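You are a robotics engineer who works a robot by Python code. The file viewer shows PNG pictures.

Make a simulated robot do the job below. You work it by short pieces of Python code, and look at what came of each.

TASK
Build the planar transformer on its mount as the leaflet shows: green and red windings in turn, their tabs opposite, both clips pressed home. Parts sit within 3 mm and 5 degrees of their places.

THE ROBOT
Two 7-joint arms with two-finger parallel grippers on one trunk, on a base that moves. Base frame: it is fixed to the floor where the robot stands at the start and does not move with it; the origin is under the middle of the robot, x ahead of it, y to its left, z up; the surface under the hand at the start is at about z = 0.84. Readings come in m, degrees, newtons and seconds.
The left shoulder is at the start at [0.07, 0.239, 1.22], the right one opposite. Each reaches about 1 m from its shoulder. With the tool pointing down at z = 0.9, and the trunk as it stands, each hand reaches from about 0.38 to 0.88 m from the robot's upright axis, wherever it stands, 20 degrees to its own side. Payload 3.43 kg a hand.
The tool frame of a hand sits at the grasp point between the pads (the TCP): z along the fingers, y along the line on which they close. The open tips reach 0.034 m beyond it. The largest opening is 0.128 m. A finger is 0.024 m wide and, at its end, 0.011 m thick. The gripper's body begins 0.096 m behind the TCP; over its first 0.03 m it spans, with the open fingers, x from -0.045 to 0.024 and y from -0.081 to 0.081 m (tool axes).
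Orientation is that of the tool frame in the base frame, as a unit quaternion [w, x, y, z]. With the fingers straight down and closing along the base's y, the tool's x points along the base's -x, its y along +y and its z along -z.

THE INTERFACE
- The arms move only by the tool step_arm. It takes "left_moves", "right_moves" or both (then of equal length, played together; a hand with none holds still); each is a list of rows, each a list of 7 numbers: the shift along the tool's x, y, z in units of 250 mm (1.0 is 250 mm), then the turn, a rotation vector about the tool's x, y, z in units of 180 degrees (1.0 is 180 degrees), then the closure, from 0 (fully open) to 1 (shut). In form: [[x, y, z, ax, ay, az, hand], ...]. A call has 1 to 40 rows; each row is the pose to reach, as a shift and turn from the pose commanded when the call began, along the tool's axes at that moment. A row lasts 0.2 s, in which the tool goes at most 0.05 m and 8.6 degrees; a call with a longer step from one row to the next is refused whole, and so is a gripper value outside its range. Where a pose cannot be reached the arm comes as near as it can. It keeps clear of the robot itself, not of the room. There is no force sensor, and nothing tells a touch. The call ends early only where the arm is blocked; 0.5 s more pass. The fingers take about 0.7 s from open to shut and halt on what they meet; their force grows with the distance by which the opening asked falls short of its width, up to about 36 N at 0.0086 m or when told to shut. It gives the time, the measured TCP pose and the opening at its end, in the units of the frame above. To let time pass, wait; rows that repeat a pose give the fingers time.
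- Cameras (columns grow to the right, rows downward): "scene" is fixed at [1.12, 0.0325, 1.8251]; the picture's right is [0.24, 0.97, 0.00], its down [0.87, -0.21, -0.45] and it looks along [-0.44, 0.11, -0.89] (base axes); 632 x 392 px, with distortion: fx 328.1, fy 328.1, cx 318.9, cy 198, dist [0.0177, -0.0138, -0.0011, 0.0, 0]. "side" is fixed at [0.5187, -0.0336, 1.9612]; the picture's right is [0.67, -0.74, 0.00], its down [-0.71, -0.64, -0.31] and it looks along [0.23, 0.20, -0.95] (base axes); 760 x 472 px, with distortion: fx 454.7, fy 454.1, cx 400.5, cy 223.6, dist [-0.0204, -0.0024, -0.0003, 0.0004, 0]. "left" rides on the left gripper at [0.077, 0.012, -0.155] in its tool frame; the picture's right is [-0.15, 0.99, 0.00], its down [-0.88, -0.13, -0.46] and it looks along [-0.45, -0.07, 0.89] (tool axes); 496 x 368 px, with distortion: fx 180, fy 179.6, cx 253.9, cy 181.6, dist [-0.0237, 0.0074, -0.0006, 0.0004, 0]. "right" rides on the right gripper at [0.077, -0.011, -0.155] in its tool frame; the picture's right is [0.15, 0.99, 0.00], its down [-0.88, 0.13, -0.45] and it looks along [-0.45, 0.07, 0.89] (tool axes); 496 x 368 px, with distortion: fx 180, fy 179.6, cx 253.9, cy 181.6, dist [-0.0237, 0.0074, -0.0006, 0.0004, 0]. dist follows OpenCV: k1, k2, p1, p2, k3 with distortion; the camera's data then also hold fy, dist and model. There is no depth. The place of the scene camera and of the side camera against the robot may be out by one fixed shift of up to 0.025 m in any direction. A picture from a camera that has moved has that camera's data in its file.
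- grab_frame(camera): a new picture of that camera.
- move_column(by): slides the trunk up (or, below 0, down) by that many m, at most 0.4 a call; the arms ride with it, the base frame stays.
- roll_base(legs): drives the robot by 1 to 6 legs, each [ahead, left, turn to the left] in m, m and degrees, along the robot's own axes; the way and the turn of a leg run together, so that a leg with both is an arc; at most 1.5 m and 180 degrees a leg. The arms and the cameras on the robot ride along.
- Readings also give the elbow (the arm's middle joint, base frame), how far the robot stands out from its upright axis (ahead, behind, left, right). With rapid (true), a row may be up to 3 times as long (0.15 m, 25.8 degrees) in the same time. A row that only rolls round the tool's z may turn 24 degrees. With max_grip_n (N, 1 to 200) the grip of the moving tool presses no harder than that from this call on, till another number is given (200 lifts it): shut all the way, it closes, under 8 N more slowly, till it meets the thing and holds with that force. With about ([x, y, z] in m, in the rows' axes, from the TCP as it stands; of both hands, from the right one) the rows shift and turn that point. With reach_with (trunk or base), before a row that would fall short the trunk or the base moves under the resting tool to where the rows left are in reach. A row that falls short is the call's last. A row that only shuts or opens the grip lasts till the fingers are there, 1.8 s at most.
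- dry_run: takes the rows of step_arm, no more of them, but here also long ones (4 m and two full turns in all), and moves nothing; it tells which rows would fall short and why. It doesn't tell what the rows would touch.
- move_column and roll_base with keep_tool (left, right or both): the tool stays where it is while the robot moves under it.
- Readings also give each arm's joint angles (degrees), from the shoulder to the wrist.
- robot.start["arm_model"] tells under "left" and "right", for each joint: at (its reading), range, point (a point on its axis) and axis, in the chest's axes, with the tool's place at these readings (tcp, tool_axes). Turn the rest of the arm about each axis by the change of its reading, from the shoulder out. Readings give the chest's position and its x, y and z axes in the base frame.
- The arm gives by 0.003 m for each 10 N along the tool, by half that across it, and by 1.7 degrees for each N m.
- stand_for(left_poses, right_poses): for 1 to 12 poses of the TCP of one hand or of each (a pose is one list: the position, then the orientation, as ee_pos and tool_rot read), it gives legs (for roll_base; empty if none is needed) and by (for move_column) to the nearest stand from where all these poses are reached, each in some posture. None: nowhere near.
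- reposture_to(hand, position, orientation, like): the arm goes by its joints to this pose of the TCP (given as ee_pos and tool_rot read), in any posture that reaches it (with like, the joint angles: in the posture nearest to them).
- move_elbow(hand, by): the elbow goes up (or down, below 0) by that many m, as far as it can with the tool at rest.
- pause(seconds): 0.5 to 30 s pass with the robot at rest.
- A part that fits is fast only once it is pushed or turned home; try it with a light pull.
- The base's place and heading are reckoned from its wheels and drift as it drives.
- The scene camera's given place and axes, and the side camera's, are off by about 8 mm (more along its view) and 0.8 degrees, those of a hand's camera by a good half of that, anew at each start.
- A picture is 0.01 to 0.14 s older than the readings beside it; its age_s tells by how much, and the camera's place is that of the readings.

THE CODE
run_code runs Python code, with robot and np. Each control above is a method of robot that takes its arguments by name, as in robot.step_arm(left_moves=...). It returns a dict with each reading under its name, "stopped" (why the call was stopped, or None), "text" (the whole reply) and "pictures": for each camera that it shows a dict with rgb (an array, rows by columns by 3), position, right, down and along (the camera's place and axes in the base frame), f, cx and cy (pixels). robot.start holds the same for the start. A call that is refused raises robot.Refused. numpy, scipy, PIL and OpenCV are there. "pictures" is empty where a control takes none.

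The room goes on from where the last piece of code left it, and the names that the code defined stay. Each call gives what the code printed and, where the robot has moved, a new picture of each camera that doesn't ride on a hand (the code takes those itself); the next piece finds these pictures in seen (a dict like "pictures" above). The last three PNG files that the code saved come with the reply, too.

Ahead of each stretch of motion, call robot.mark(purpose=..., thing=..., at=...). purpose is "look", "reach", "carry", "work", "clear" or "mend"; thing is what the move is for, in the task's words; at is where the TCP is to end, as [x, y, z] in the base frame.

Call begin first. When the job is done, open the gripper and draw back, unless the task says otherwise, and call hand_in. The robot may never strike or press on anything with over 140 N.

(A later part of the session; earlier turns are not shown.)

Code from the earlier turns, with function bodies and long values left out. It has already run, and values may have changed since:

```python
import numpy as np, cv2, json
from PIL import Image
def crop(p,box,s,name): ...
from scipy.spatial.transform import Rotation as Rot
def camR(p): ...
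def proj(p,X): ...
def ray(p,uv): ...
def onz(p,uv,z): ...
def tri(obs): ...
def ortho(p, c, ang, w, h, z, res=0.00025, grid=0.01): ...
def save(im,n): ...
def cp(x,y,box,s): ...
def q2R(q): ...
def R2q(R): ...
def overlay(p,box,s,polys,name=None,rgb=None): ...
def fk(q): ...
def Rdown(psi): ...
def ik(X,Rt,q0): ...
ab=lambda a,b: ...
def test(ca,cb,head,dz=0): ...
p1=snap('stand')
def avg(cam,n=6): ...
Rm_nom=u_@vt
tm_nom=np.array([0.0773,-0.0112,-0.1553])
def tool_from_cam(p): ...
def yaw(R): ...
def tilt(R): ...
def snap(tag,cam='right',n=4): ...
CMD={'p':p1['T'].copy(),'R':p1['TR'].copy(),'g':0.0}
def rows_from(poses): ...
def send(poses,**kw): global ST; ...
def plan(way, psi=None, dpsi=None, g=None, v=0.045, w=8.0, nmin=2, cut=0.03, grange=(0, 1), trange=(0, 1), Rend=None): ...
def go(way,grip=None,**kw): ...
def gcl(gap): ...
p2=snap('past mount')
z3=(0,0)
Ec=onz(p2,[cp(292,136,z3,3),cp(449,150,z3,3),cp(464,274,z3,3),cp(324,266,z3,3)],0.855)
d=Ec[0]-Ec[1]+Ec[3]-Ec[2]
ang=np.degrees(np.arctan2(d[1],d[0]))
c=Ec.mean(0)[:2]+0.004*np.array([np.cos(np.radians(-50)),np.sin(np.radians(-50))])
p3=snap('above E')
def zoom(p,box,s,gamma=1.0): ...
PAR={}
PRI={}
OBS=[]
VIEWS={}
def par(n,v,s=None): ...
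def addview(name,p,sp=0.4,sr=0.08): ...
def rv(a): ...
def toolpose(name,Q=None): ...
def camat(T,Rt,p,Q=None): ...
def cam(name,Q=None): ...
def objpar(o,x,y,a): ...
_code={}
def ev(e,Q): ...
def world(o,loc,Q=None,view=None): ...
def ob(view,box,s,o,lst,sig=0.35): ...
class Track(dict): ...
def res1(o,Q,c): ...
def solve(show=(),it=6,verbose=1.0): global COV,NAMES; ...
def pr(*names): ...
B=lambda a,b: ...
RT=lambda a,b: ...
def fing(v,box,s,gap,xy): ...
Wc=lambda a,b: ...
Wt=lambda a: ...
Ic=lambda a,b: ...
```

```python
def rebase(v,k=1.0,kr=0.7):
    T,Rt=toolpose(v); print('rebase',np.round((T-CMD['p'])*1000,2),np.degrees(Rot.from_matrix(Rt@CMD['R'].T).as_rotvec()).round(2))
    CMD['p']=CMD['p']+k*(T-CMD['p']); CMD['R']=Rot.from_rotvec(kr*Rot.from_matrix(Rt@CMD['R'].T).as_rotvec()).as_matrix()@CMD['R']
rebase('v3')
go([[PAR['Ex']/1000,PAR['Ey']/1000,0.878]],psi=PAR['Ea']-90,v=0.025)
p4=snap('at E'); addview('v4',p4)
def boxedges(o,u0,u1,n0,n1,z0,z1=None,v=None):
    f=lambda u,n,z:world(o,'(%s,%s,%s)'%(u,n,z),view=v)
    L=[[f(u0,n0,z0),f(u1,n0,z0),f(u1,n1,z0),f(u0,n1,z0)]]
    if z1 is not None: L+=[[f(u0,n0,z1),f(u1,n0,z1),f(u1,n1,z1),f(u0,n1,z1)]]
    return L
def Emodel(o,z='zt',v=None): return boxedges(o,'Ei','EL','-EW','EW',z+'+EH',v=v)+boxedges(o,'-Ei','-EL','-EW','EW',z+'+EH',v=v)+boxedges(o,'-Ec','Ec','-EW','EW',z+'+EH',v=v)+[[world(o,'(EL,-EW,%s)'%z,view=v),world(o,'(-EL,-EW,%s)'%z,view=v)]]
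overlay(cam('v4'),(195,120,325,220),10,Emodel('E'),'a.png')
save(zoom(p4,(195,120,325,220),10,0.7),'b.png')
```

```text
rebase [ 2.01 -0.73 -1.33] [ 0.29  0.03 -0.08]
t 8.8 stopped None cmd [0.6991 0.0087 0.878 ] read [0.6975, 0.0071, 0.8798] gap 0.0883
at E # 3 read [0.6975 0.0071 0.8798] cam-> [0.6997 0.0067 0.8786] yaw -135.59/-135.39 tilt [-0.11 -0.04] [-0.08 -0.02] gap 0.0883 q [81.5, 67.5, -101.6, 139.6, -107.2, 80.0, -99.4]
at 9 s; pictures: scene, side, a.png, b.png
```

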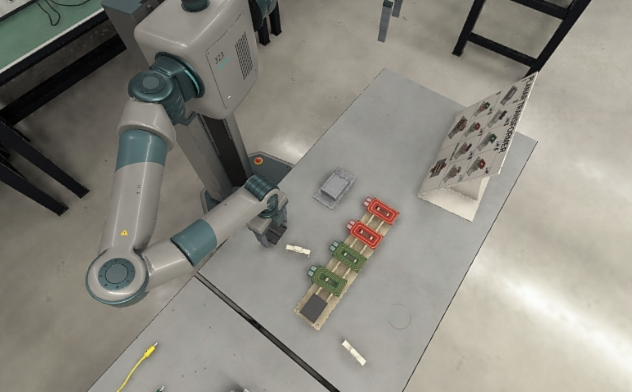

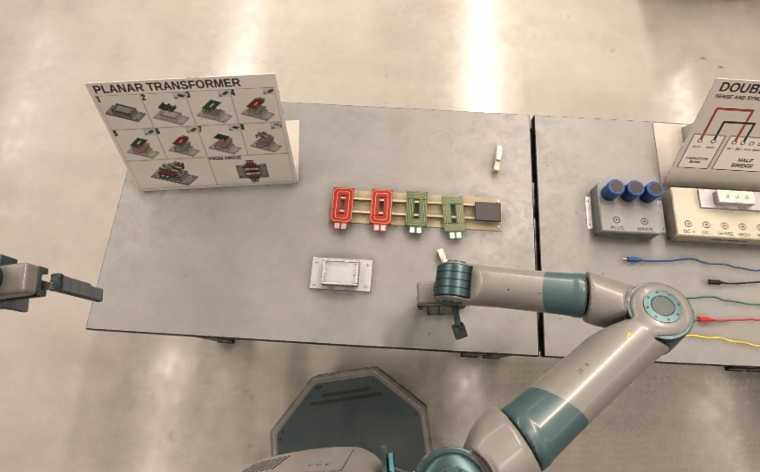

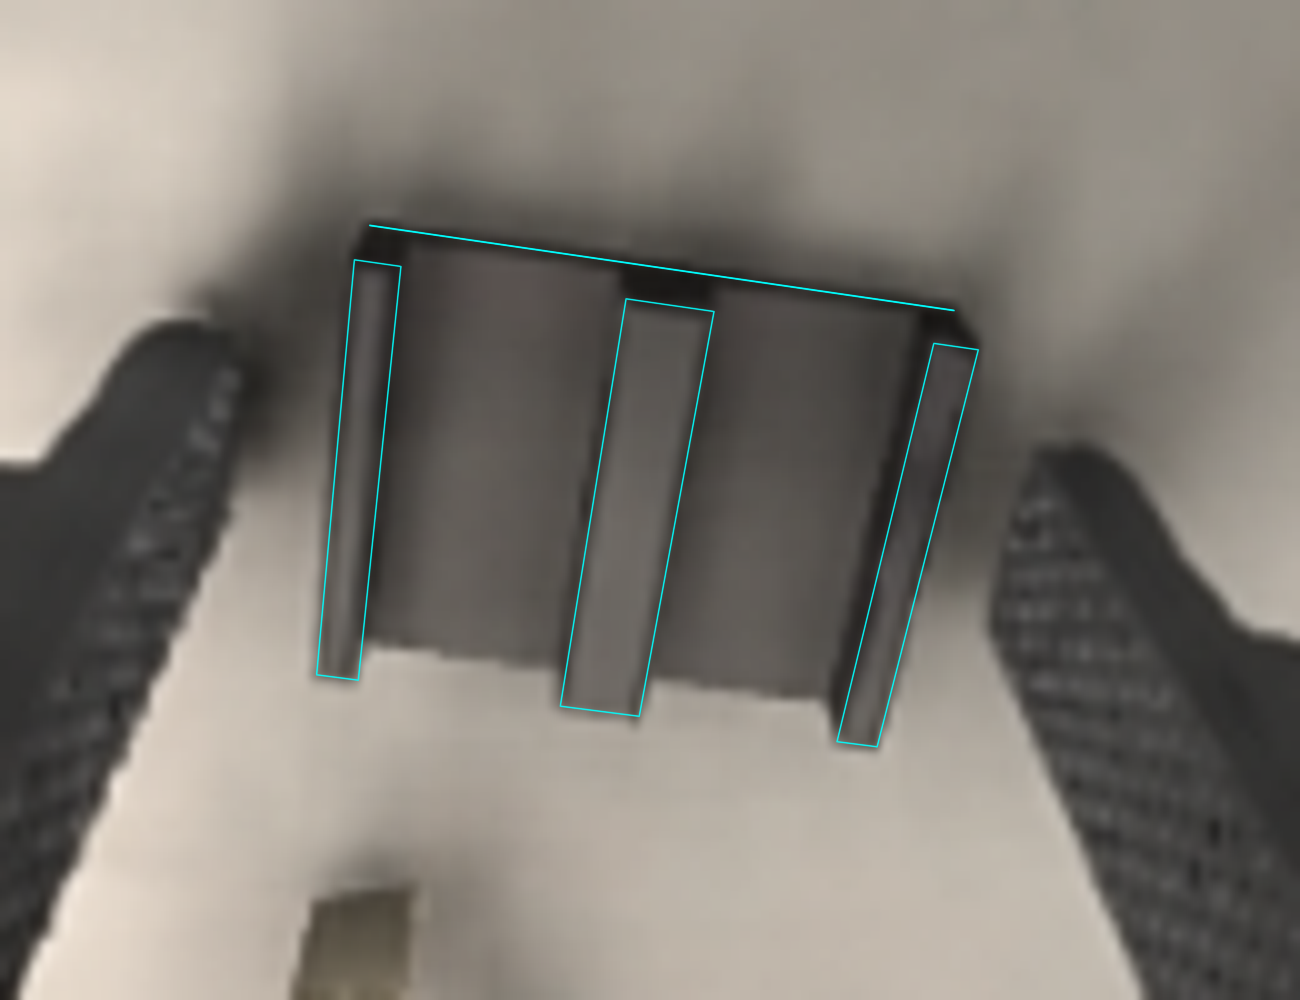

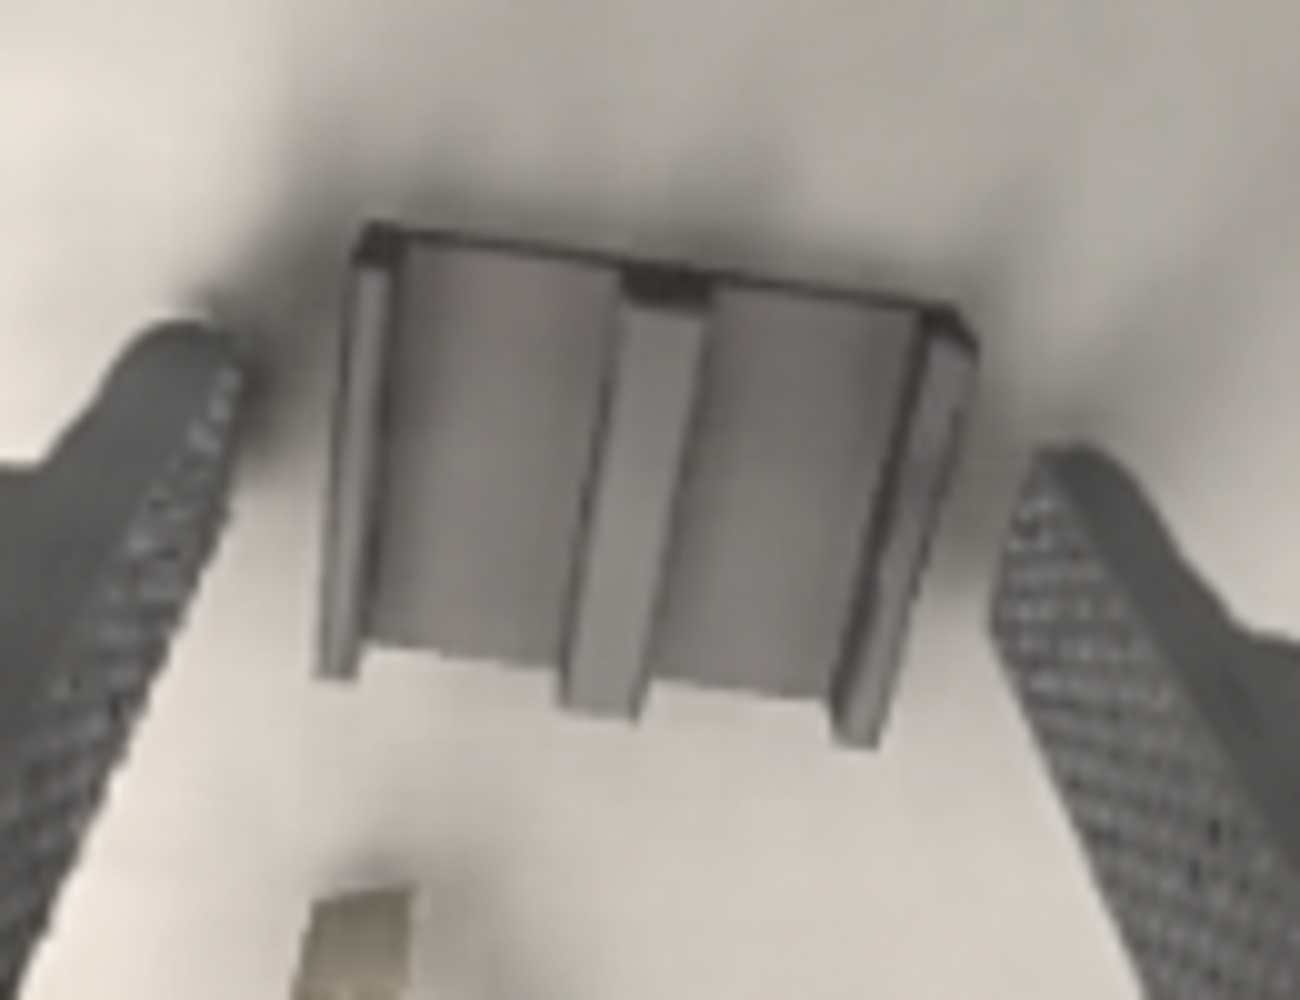

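```python
for v in ['v1','v2','v3','v4']:
    for k in 'xyz': par(v+'_t'+k,0,0.5)
ob('v4',(195,120),10,'E',[('(EL,-EW,zt+EH)',(352,262)),('(EL,EW,zt+EH)',(314,679)),('(Ei,EW,zt+EH)',(356,683)),('(-EL,-EW,zt+EH)',(980,352)),('(-EL,EW,zt+EH)',(878,749)),('(-Ei,EW,zt+EH)',(836,744)),('(Ec,-EW,zt+EH)',(624,300)),('(-Ec,-EW,zt+EH)',(712,311)),('(Ec,EW,zt+EH)',(558,710)),('(-Ec,EW,zt+EH)',(638,720)),('(EL,-EW,zt)',(368,221)),('(-EL,-EW,zt)',(957,305)),('(Ei,EW,zt+EF)',(366,641)),('(-Ei,EW,zt+EF)',(826,699)),('(Ec,EW,zt+EF)',(560,666)),('(-Ec,EW,zt+EF)',(650,678))])
solve(['zt','E*','M*','ct*','cr*','v4_t*','hr']); print(toolpose('v4')[0])
rebase('v4',0.7)
X=np.array([PAR['Ex']/1000,PAR['Ey']/1000,(PAR['zt']+6.5+34)/1000]); Rr=Rdown(PAR['Ea']-90)
send([(X,Rr,gcl(.078)),(X,Rr,1.0)],max_grip_n=20)
p5=snap('E gripped'); addview('v5',p5,0.5)
save(zoom(p5,(195,120,325,220),10,0.7),'a.png')
```

```text
rms 0.295 118
  out v1 g1 (-1*TW,-TL,zt+hw) [-0.06  1.48]
  out v4 E (-Ec,EW,zt+EF) [-1.25 -0.26]
ctx=-1.49±0.77  crx=0.06±0.11  cty=-3.84±0.53  cry=0.35±0.14  ctz=1.89±1.40  crz=-0.13±0.12  zt=837.52±1.60  Mx=587.01±0.65  My=237.74±0.78  Ma=-50.10±0.16  Ex=698.97±0.54  Ey=8.54±0.60  Ea=-45.38±0.17  hr=28.32±0.72  EL=32.82±0.14  EW=24.51±0.10  EH=14.45±0.45  EF=3.85±0.54  Ec=4.71±0.12  Ei=27.97±0.18  v4_tx=0.01±0.35  v4_ty=0.08±0.37  v4_tz=-0.35±0.43
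[0.69859058 0.00698399 0.8788618 ]
rebase [-0.5  -1.69  0.86] [-0.03  0.09 -0.09]
t 10.2 stopped None cmd [0.699  0.0085 0.878 ] read [0.6993, 0.0077, 0.879] gap 0.0659
E gripped # 4 read [0.6993 0.0077 0.879 ] cam-> [0.6988 0.0084 0.8774] yaw -135.59/-135.46 tilt [-0.21 -0.09] [-0.15 -0.17] gap 0.0659 q [81.4, 67.2, -101.5, 139.4, -107.1, 80.0, -99.4]
at 10 s; pictures: scene, side, a.png
```

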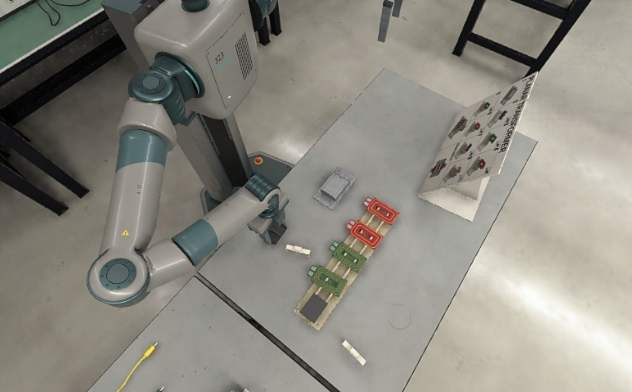

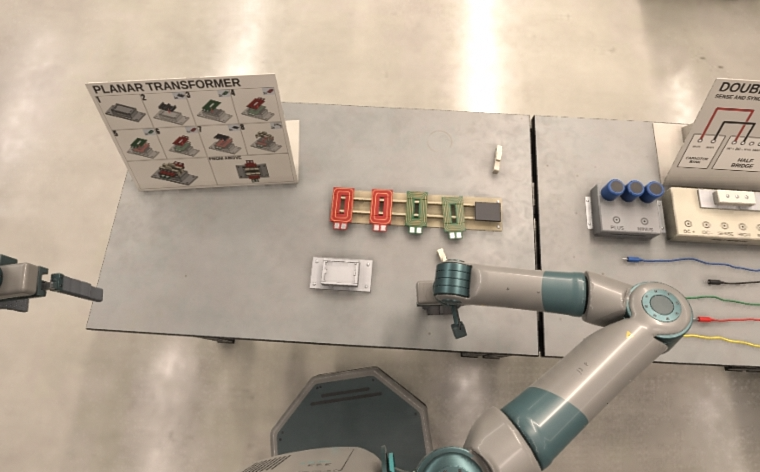

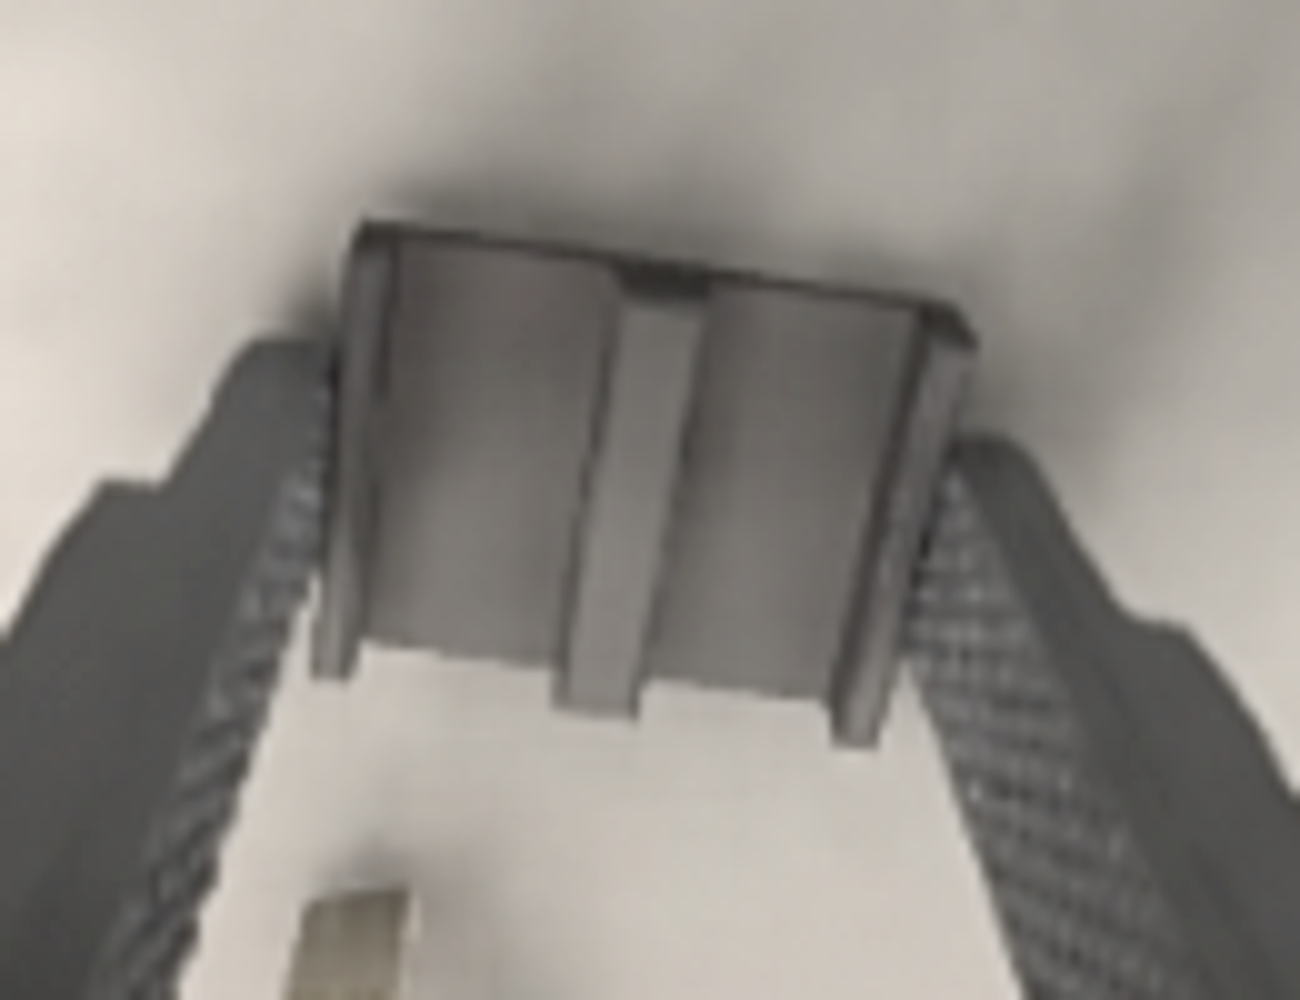

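```python
Mx,My=PAR['Mx']/1000,PAR['My']/1000
robot.mark(purpose='carry',thing='E core',at=[Mx,My,0.904])
c=CMD['p']
go([[c[0],c[1],0.935],[Mx,My,0.94],[Mx,My,0.916]],psi=PAR['Ma']-90,v=0.04,cut=0.035)
p6=snap('E above M'); addview('v6',p6,0.5)
bx=(180,110,340,225)
save(zoom(p6,bx,10,0.85),'a.png')
overlay(cam('v6'),bx,10,boxedges('M','-Lb','Lb','-Wb','Wb','zt+hb')+boxedges('M','-Lp','Lp','-Wp','Wp','zt+hr'),'b.png')
```

```text
t 12.7 stopped None cmd [0.587  0.2377 0.916 ] read [0.5857, 0.2396, 0.9151] gap 0.0659
E above M # 5 read [0.5857 0.2396 0.9151] cam-> [0.5845 0.2389 0.9141] yaw -139.87/-139.96 tilt [ 0.29 -0.14] [ 0.11 -0.13] gap 0.0659 q [85.2, 28.7, -94.7, 118.6, -97.3, 86.0, -78.5]
at 13 s; pictures: scene, side, a.png, b.png
```

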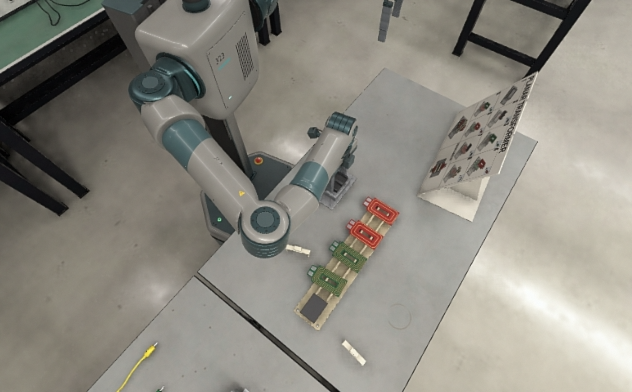

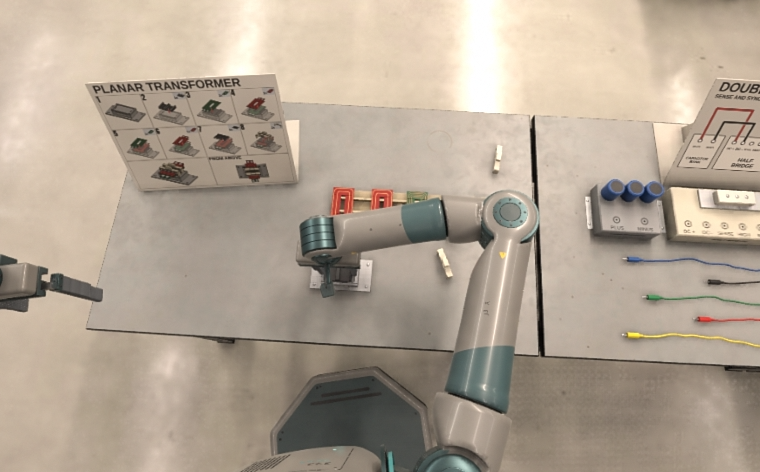

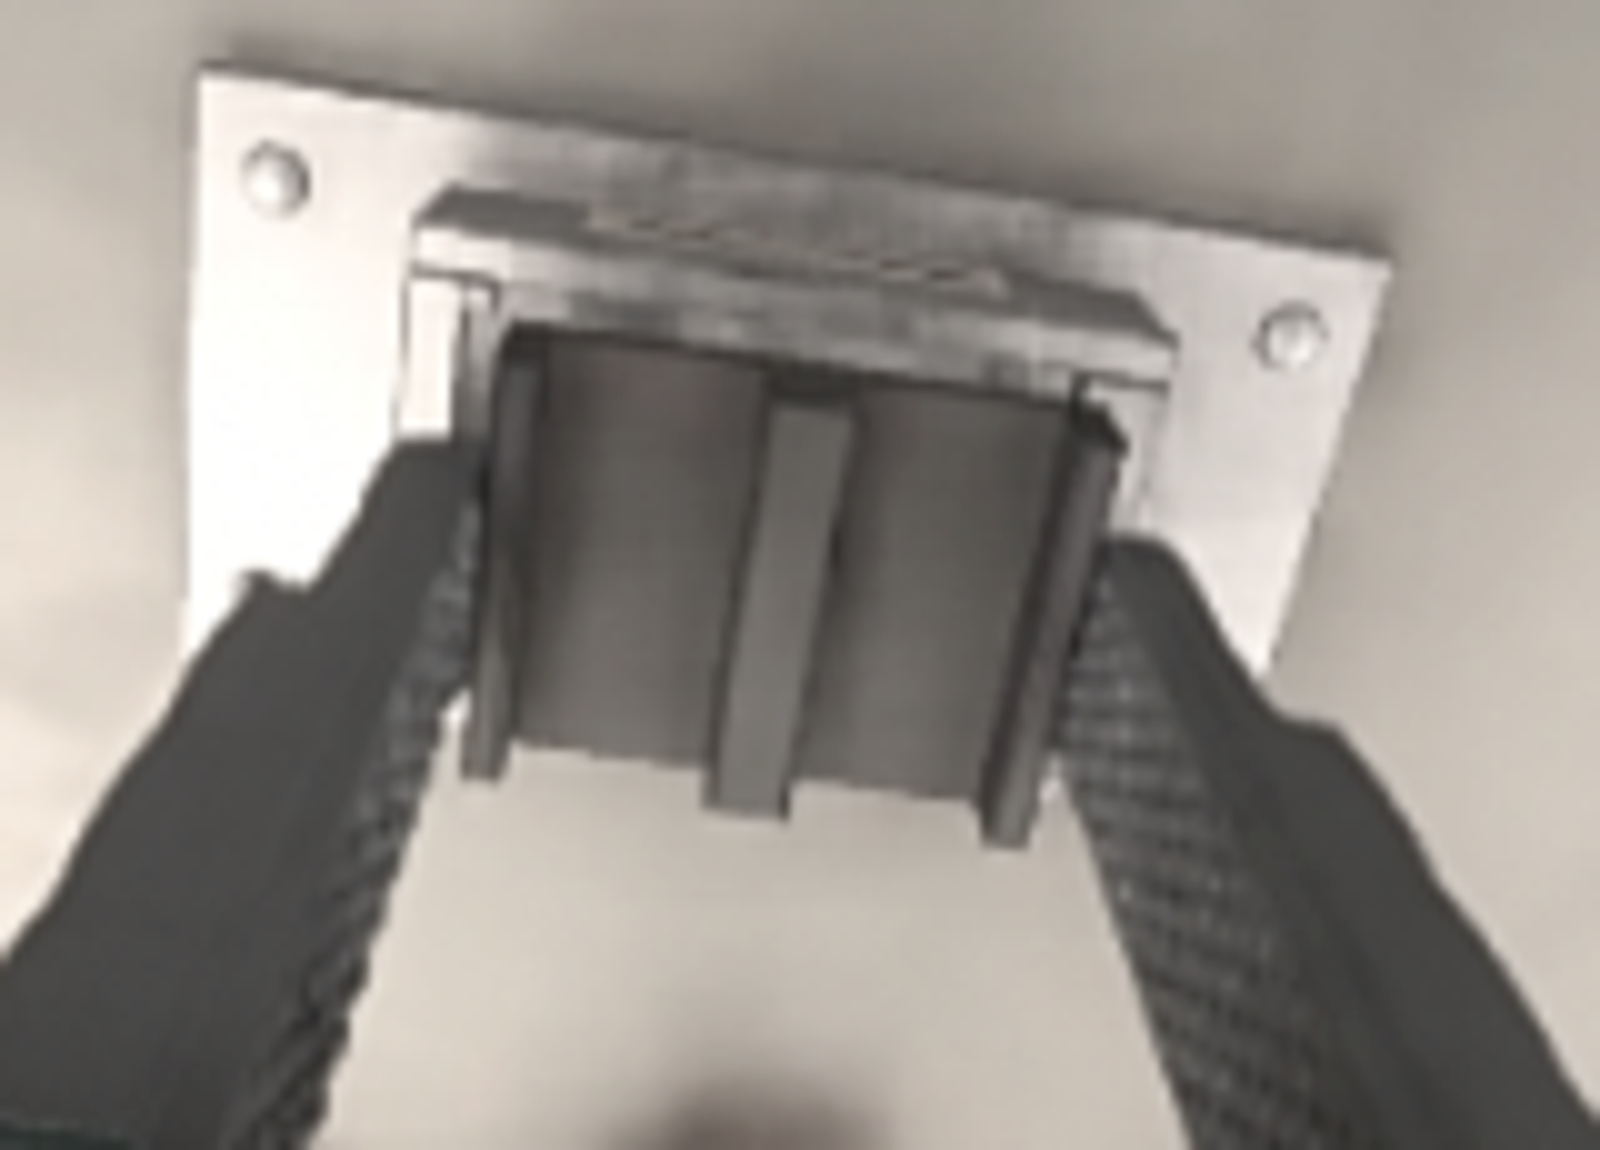

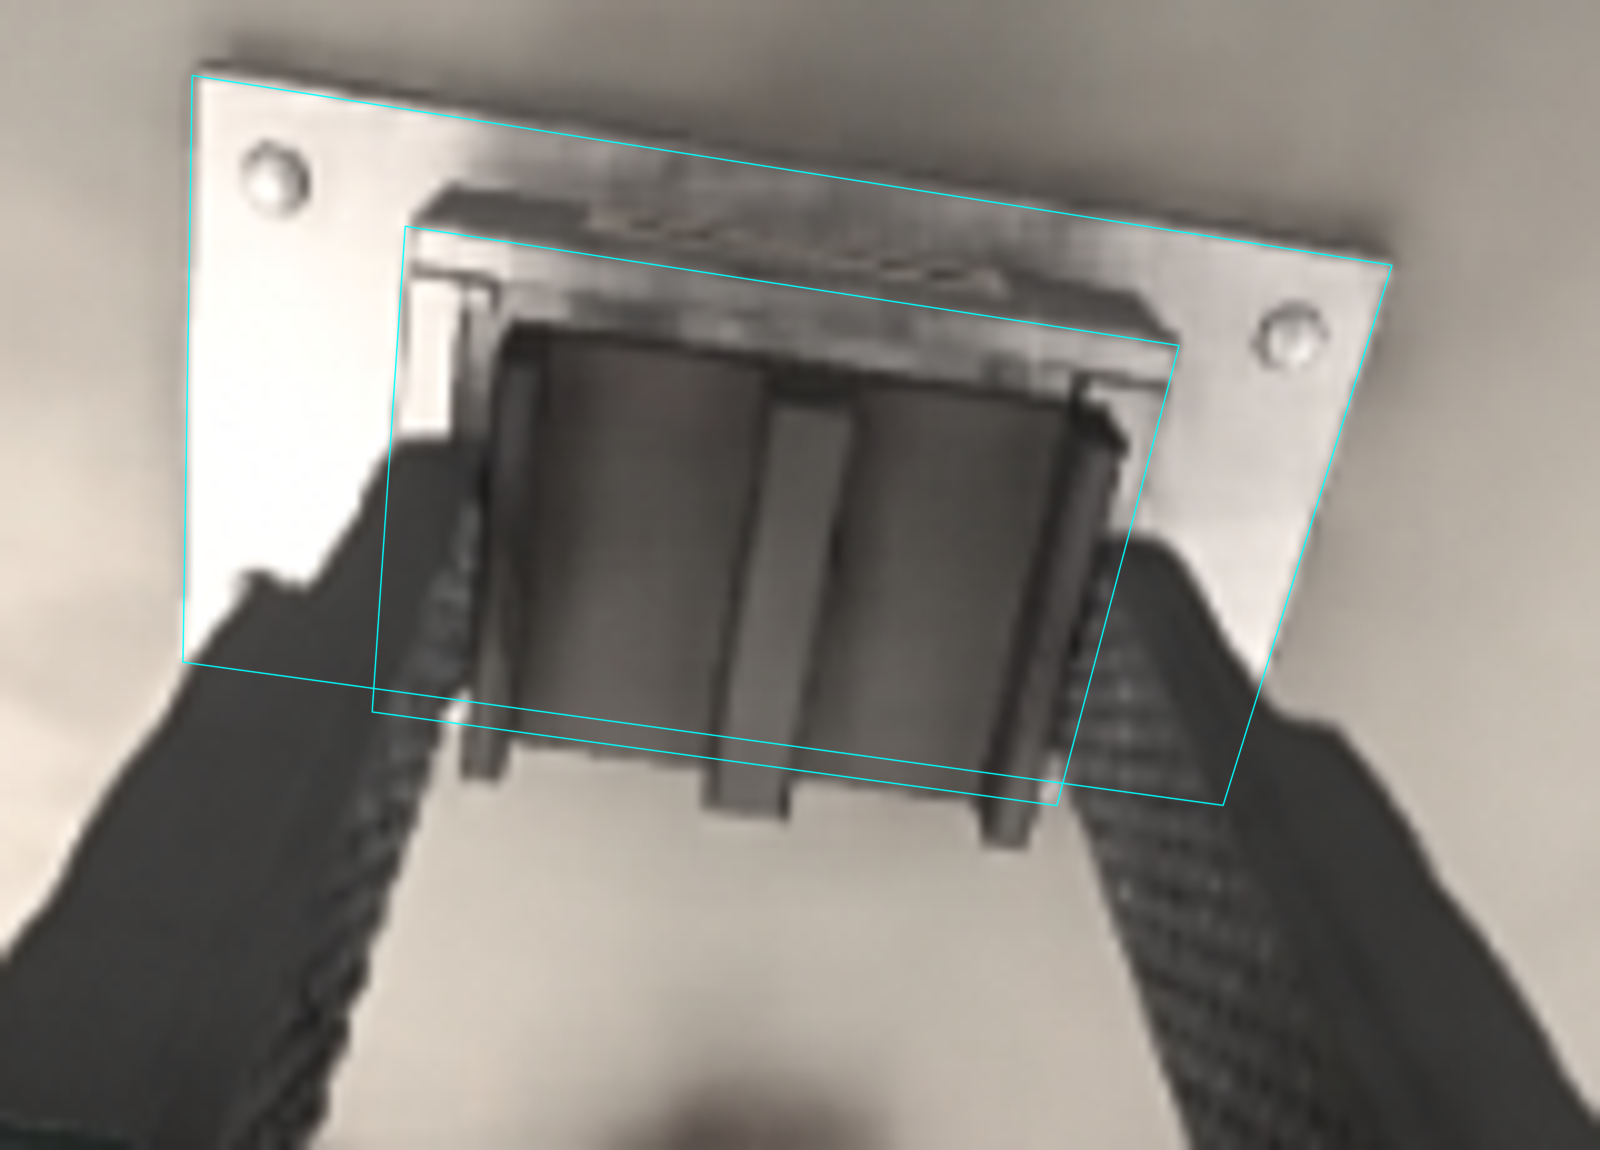

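```python
def heldpar(o,x,y,z,a,st=0.3):
    par(o+'x',x,5); par(o+'y',y,5); par(o+'z',z,5); par(o+'a',a,3); par(o+'tx',0,st); par(o+'ty',0,st)
heldpar('hE',0,0,-40.5,90); objpar('E2',.699,.0085,-45.4)
Ept=[('(EL,-EW,Z+EH)',(349,258)),('(EL,EW,Z+EH)',(311,679)),('(Ei,EW,Z+EH)',(351,682)),('(-EL,-EW,Z+EH)',(978,348)),('(-EL,EW,Z+EH)',(877,749)),('(-Ei,EW,Z+EH)',(835,744)),('(Ec,-EW,Z+EH)',(621,296)),('(-Ec,-EW,Z+EH)',(709,307)),('(Ec,EW,Z+EH)',(554,708)),('(-Ec,EW,Z+EH)',(637,719)),('(EL,-EW,Z)',(364,218)),('(-EL,-EW,Z)',(955,303)),('(Ei,EW,Z+EF)',(362,638)),('(-Ei,EW,Z+EF)',(824,698))]
ob('v5',(195,120),10,'E2',[(a.replace('Z','zt'),b) for a,b in Ept],0.45)
ob('v5',(195,120),10,'hE',[(a.replace('Z','0'),b) for a,b in Ept],0.45)
par('EL',33,0.1)
par('Li',34,5); par('Wi',25.5,5); par('hf',25.5,5)
ob('v6',(180,110),10,'M',[(B(1,-1),(199,71)),(B(-1,-1),(1393,261)),(RT(1,-1),(415,227)),(RT(-1,-1),(1179,343)),('(Lp,-Wp,zt+hb)',(451,183)),('(-Lp,-Wp,zt+hb)',(1134,290)),('(Lp,-Wi,zt+hr)',(411,268)),('(-Lp,-Wi,zt+hr)',(1169,386)),('(Li,-Wi,zt+hr)',(497,283)),('(-Li,-Wi,zt+hr)',(1084,373))])
ob('v2',(224,86),10,'M',[('(Lp,-Wi,zt+hr)',(464,352)),('(-Lp,-Wi,zt+hr)',(1046,452)),('(Lp,Wi,zt+hr)',(402,690)),('(-Lp,Wi,zt+hr)',(938,770)),('(Li,-Wi,zt+hr)',(527,362)),('(-Li,-Wi,zt+hr)',(978,442)),('(Li,Wi,zt+hr)',(465,697)),('(-Li,Wi,zt+hr)',(878,760))],0.45)
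ob('v3',(340,180),12,'M',[('(-Li,Wi,zt+hr)',(843,788)),('(-Li,Wi,zt+hf)',(828,766)),('(-Li,5,zt+hr)',(935,678)),('(-Li,5,zt+hf)',(918,662))],0.6)
solve(['zt','E*','M*','ct*','cr*','v6_t*','hr','hE*','Li','Wi','hf','Lp','Wp','Lb','Wb','hb'])
def inM(X):
    a=np.radians(PAR['Ma']); d=np.asarray(X)*1000-[PAR['Mx'],PAR['My'],0]
    return np.array([d[0]*np.cos(a)+d[1]*np.sin(a),-d[0]*np.sin(a)+d[1]*np.cos(a),d[2]])
def heldpose(o,v):
    c=world(o,(0,0,0),view=v); ax=[(world(o,e,view=v)-c)*1000 for e in [(1,0,0),(0,1,0),(0,0,1)]]
    return c,np.array(ax).T
c,Rh=heldpose('hE','v6'); print(inM(c),yaw(Rh)-PAR['Ma'],tilt(Rh))
```

```text
rms 0.282 168
  out v1 g1 (-1*TW,-TL,zt+hw) [-0.04  1.48]
  out v4 E (-Ec,EW,zt+EF) [-1.27 -0.29]
ctx=-1.24±0.71  crx=0.13±0.09  cty=-3.59±0.45  cry=0.27±0.12  ctz=2.00±1.34  crz=-0.12±0.10  zt=836.72±1.44  Mx=587.11±0.53  My=238.13±0.63  Ma=-50.14±0.13  Ex=699.14±0.52  Ey=8.56±0.57  Ea=-45.39±0.15  Lb=74.29±0.24  Wb=39.33±0.19  hb=4.73±0.68  Lp=43.81±0.17  Wp=30.60±0.19  hr=28.32±0.65  EL=32.93±0.08  EW=24.59±0.08  EH=14.68±0.39  EF=3.98±0.47  Ec=4.70±0.10  Ei=28.07±0.14  v6_tx=0.33±0.36  v6_ty=-0.07±0.35  v6_tz=0.37±0.43  hEx=-0.97±0.67  hEy=-0.40±0.23  hEz=-40.99±1.55  hEa=90.13±0.25  hEtx=0.03±0.28  hEty=-0.01±0.28  E2x=699.46±0.65  E2y=9.09±0.73  E2a=-45.41±0.26  Li=33.80±0.23  Wi=25.58±0.19  hf=24.04±0.91
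[-2.14023855e+00  4.14842471e-01  8.73967794e+02] 0.35887724083765704 [-0.22  0.15]
at 13 s; pictures: none, as the robot has not moved
```

```python
def Mw(u,n,z): return world('M',(u,n,z))
def aim(o,v,u,n,z,dyaw=0,level=True):
    # new command so that held object o (seen in view v) goes to (u,n,z) in the mount frame
    c,Rh=heldpose(o,v); T,Rt=toolpose(v)
    want=Rot.from_euler('z',PAR['Ma']+dyaw,degrees=True).as_matrix()
    dR=want@Rh.T
    if not level: dR=Rot.from_euler('z',(PAR['Ma']+dyaw-yaw(Rh)+180)%360-180,degrees=True).as_matrix()
    Tn=Mw(u,n,z)-dR@(c-T)
    return CMD['p']+Tn-T, dR@CMD['R']
def line(X,Rr,fr,g=None,first=None):
    # rows at fractions fr of the way down; the sideways correction and turn are done first
    out=[]; P0=CMD['p']; g=CMD['g'] if g is None else g
    for i,f in enumerate(fr):
        Y=np.array(X); Y[2]=P0[2]+f*(X[2]-P0[2]); out.append((Y,Rr,g))
    return out
X,Rr=aim('hE','v6',0,0,PAR['zt']+PAR['hr']+1.8)
send(line(X,Rr,[0.4,0.8,1]))
p7=snap('E at rim'); addview('v7',p7,0.5)
bx=(180,110,340,225)
save(zoom(p7,bx,10,0.85),'a.png')
```

```text
t 13.6 stopped None cmd [0.5882 0.2357 0.9089] read [0.5873, 0.237, 0.91] gap 0.0659
E at rim # 6 read [0.5873 0.237  0.91  ] cam-> [0.5874 0.2372 0.9093] yaw -140.48/-140.41 tilt [-0.32 -0.12] [-0.32 -0.13] gap 0.0659 q [84.6, 29.3, -94.9, 118.8, -97.7, 85.5, -78.5]
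at 14 s; pictures: scene, side, a.png
```

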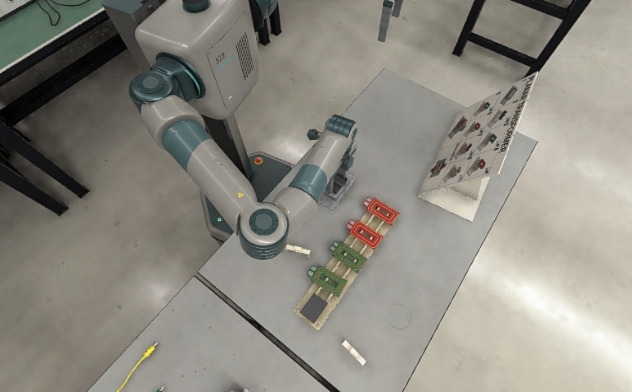

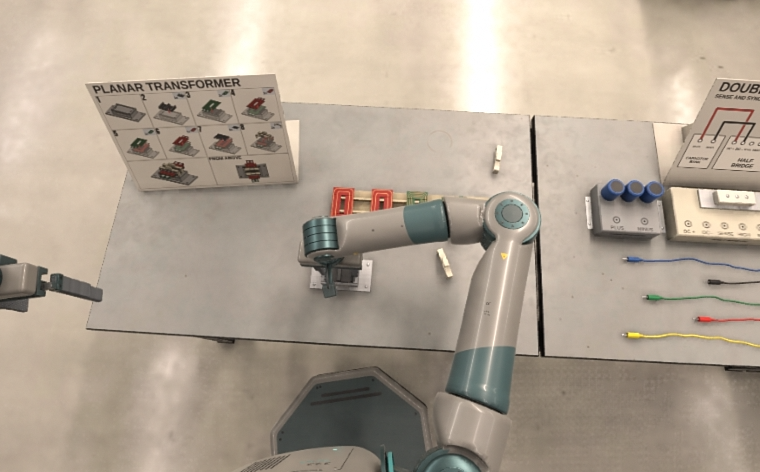

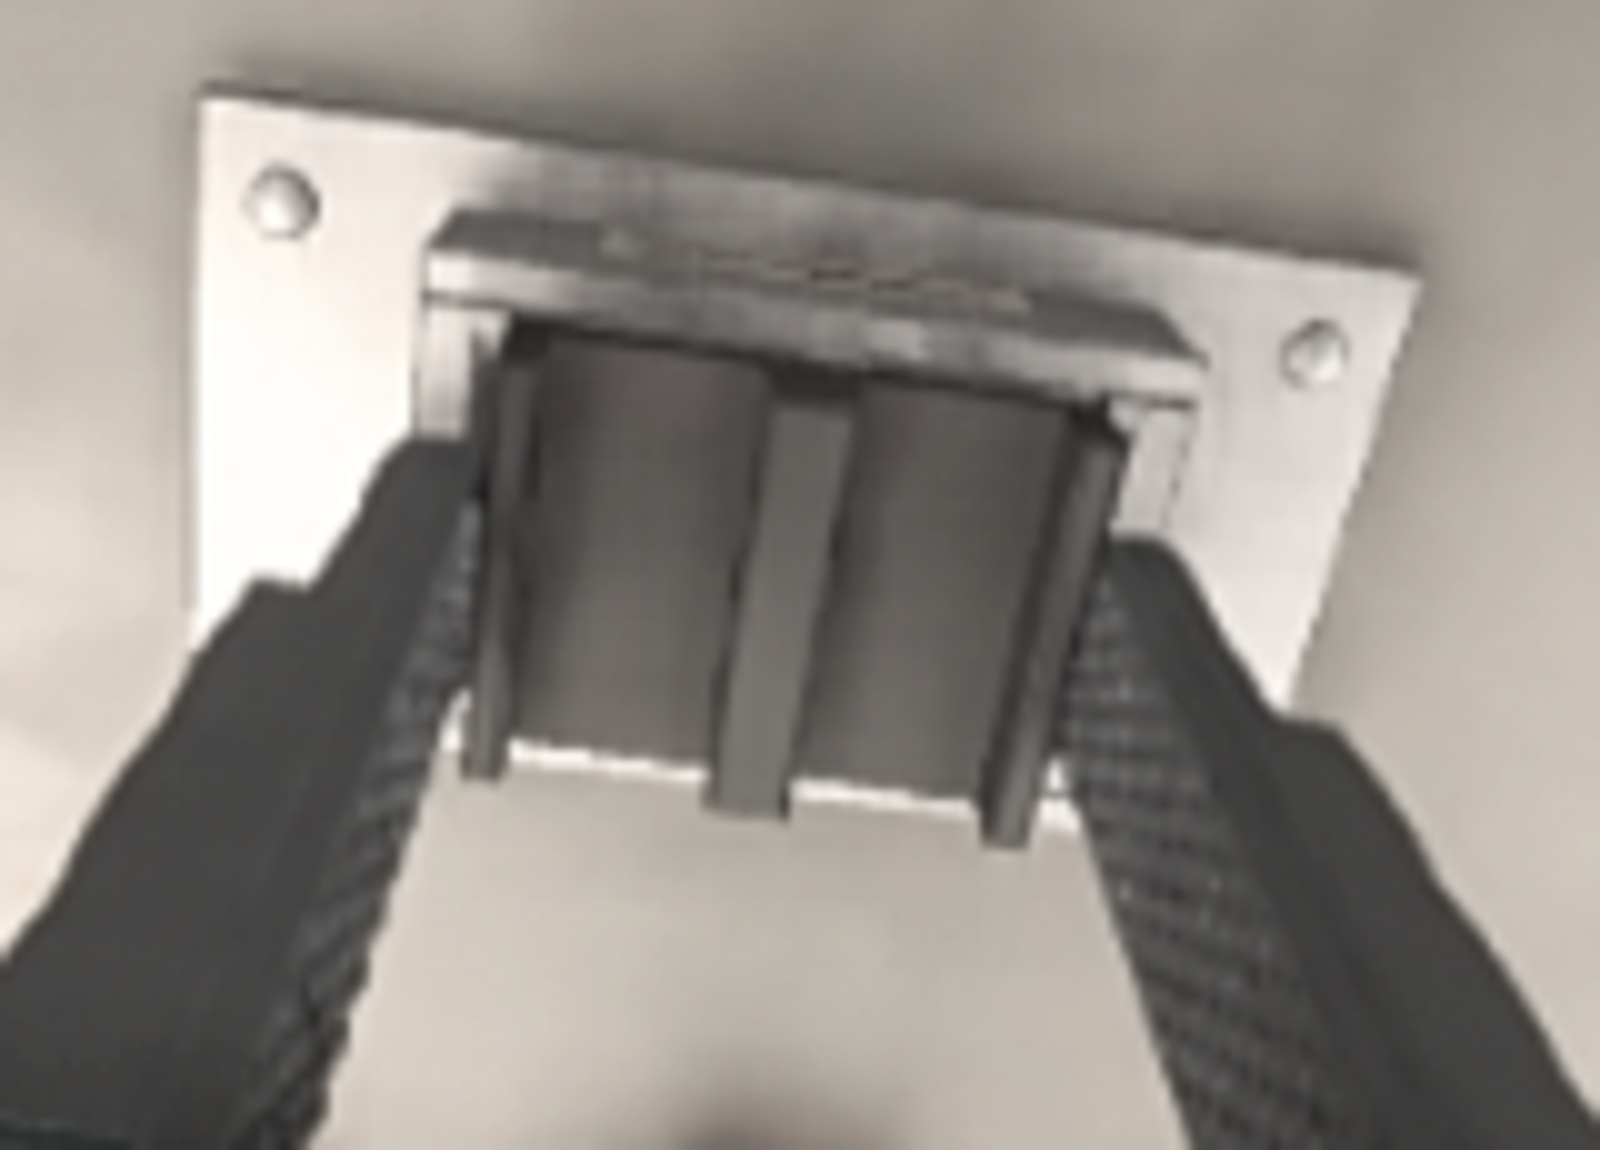

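```python
ob('v7',(180,110),10,'M',[(B(1,-1),(201,95)),(B(-1,-1),(1424,279)),(RT(1,-1),(428,248)),(RT(-1,-1),(1207,364)),('(Lp,-Wp,zt+hb)',(458,208)),('(-Lp,-Wp,zt+hb)',(1156,313)),('(Lp,-Wi,zt+hr)',(424,296)),('(-Lp,-Wi,zt+hr)',(1196,407)),('(Li,-Wi,zt+hr)',(511,311)),('(-Li,-Wi,zt+hr)',(1106,395)),(RT(-1,1),(1080,828))])
solve(['zt','M*','v7_t*','hr','hE*','hf'])
c,Rh=heldpose('hE','v7'); print(inM(c),yaw(Rh)-PAR['Ma'],tilt(Rh))
```

```text
rms 0.279 179
  out v1 g1 (-1*TW,-TL,zt+hw) [-0.04  1.49]
  out v4 E (-Ec,EW,zt+EF) [-1.27 -0.29]
zt=836.72±1.43  Mx=587.34±0.49  My=238.27±0.59  Ma=-50.22±0.12  hr=28.34±0.64  hEx=-0.97±0.67  hEy=-0.41±0.23  hEz=-40.99±1.54  hEa=90.10±0.25  hEtx=0.03±0.28  hEty=-0.01±0.28  hf=24.06±0.90  v7_tx=-0.42±0.31  v7_ty=-0.32±0.30  v7_tz=-0.03±0.40
[ 3.76380494e-01 -5.36474282e-01  8.68615556e+02] -0.09613938226738838 [0.31 0.16]
at 14 s; pictures: none, as the robot has not moved
```

```python
X,Rr=aim('hE','v7',0,0,PAR['zt']+PAR['hf']-0.7,level=False)
send(line(X,Rr,[0.25,0.55,0.85,1]))
p8=snap('E in'); addview('v8',p8,0.5)
save(zoom(p8,bx,10,0.85),'a.png')
```

```text
t 14.5 stopped None cmd [0.5884 0.2364 0.9003] read [0.5876, 0.2368, 0.9051] gap 0.0659
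E in # 7 read [0.5876 0.2368 0.9051] cam-> [0.587  0.2366 0.9033] yaw -140.48/-140.31 tilt [-0.18 -0.19] [-0.15 -0.15] gap 0.0659 q [84.0, 29.1, -95.2, 118.5, -98.4, 85.3, -78.5]
at 14 s; pictures: scene, side, a.png
```

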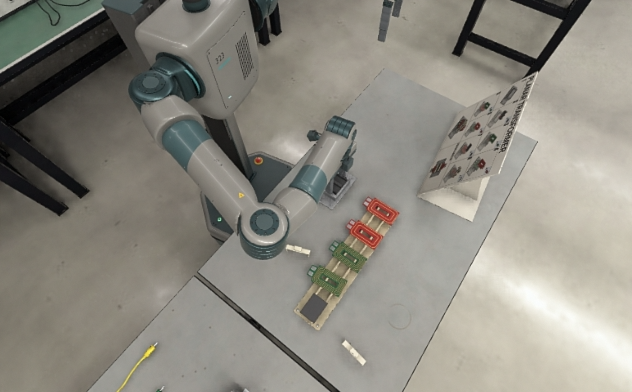

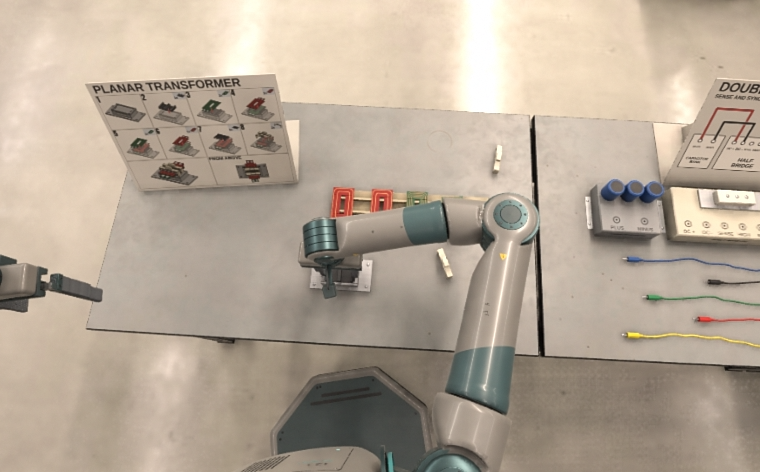

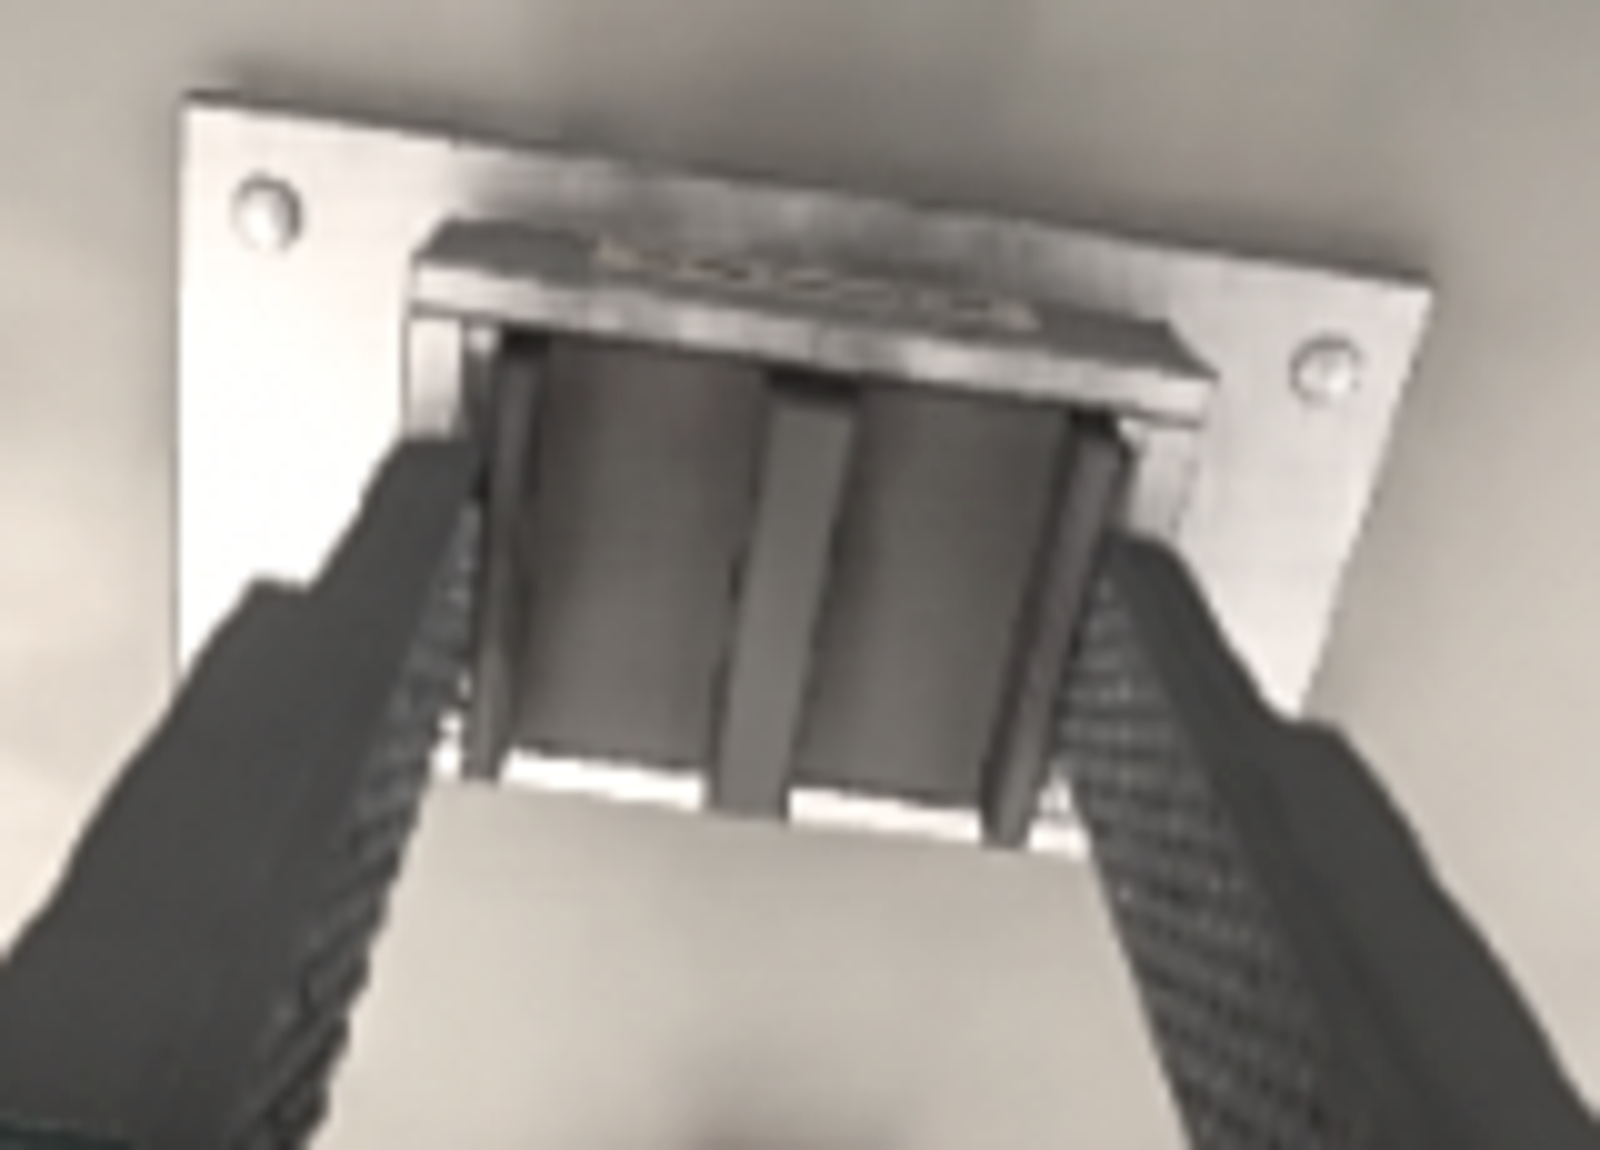

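```python
ob('v8',(180,110),10,'M',[(B(1,-1),(185,103)),(B(-1,-1),(1437,290)),(RT(1,-1),(413,262)),(RT(-1,-1),(1218,380)),('(Lp,-Wp,zt+hb)',(446,219)),('(-Lp,-Wp,zt+hb)',(1165,324)),('(Lp,-Wi,zt+hr)',(409,309)),('(-Lp,-Wi,zt+hr)',(1205,427)),('(Li,-Wi,zt+hr)',(500,323)),('(-Li,-Wi,zt+hr)',(1116,415)),(RT(-1,1),(1088,857))])
solve(['zt','M*','v8_t*','hr','hE*','hf'])
c,Rh=heldpose('hE','v8'); print(inM(c),yaw(Rh)-PAR['Ma'],tilt(Rh))
im=overlay(cam('v8'),bx,10,Emodel('hE','0','v8')+boxedges('M','-Li','Li','-Wi','Wi','zt+hr'),'a.png',rgb=(255*(p8['rgb']/255.)**0.6).astype(np.uint8))
```

```text
rms 0.275 190
  out v1 g1 (-1*TW,-TL,zt+hw) [-0.04  1.49]
  out v4 E (-Ec,EW,zt+EF) [-1.27 -0.29]
zt=836.98±1.42  Mx=587.50±0.47  My=238.12±0.56  Ma=-50.26±0.11  hr=28.53±0.63  hEx=-0.91±0.67  hEy=-0.40±0.23  hEz=-40.83±1.54  hEa=90.08±0.25  hEtx=0.03±0.28  hEty=-0.00±0.28  hf=24.15±0.90  v8_tx=-0.65±0.28  v8_ty=0.21±0.28  v8_tz=-0.49±0.38
[ 1.97865099e-02 -6.88946765e-01  8.62873436e+02] -0.05270132848395548 [0.16 0.18]
at 14 s; pictures: a.png
```

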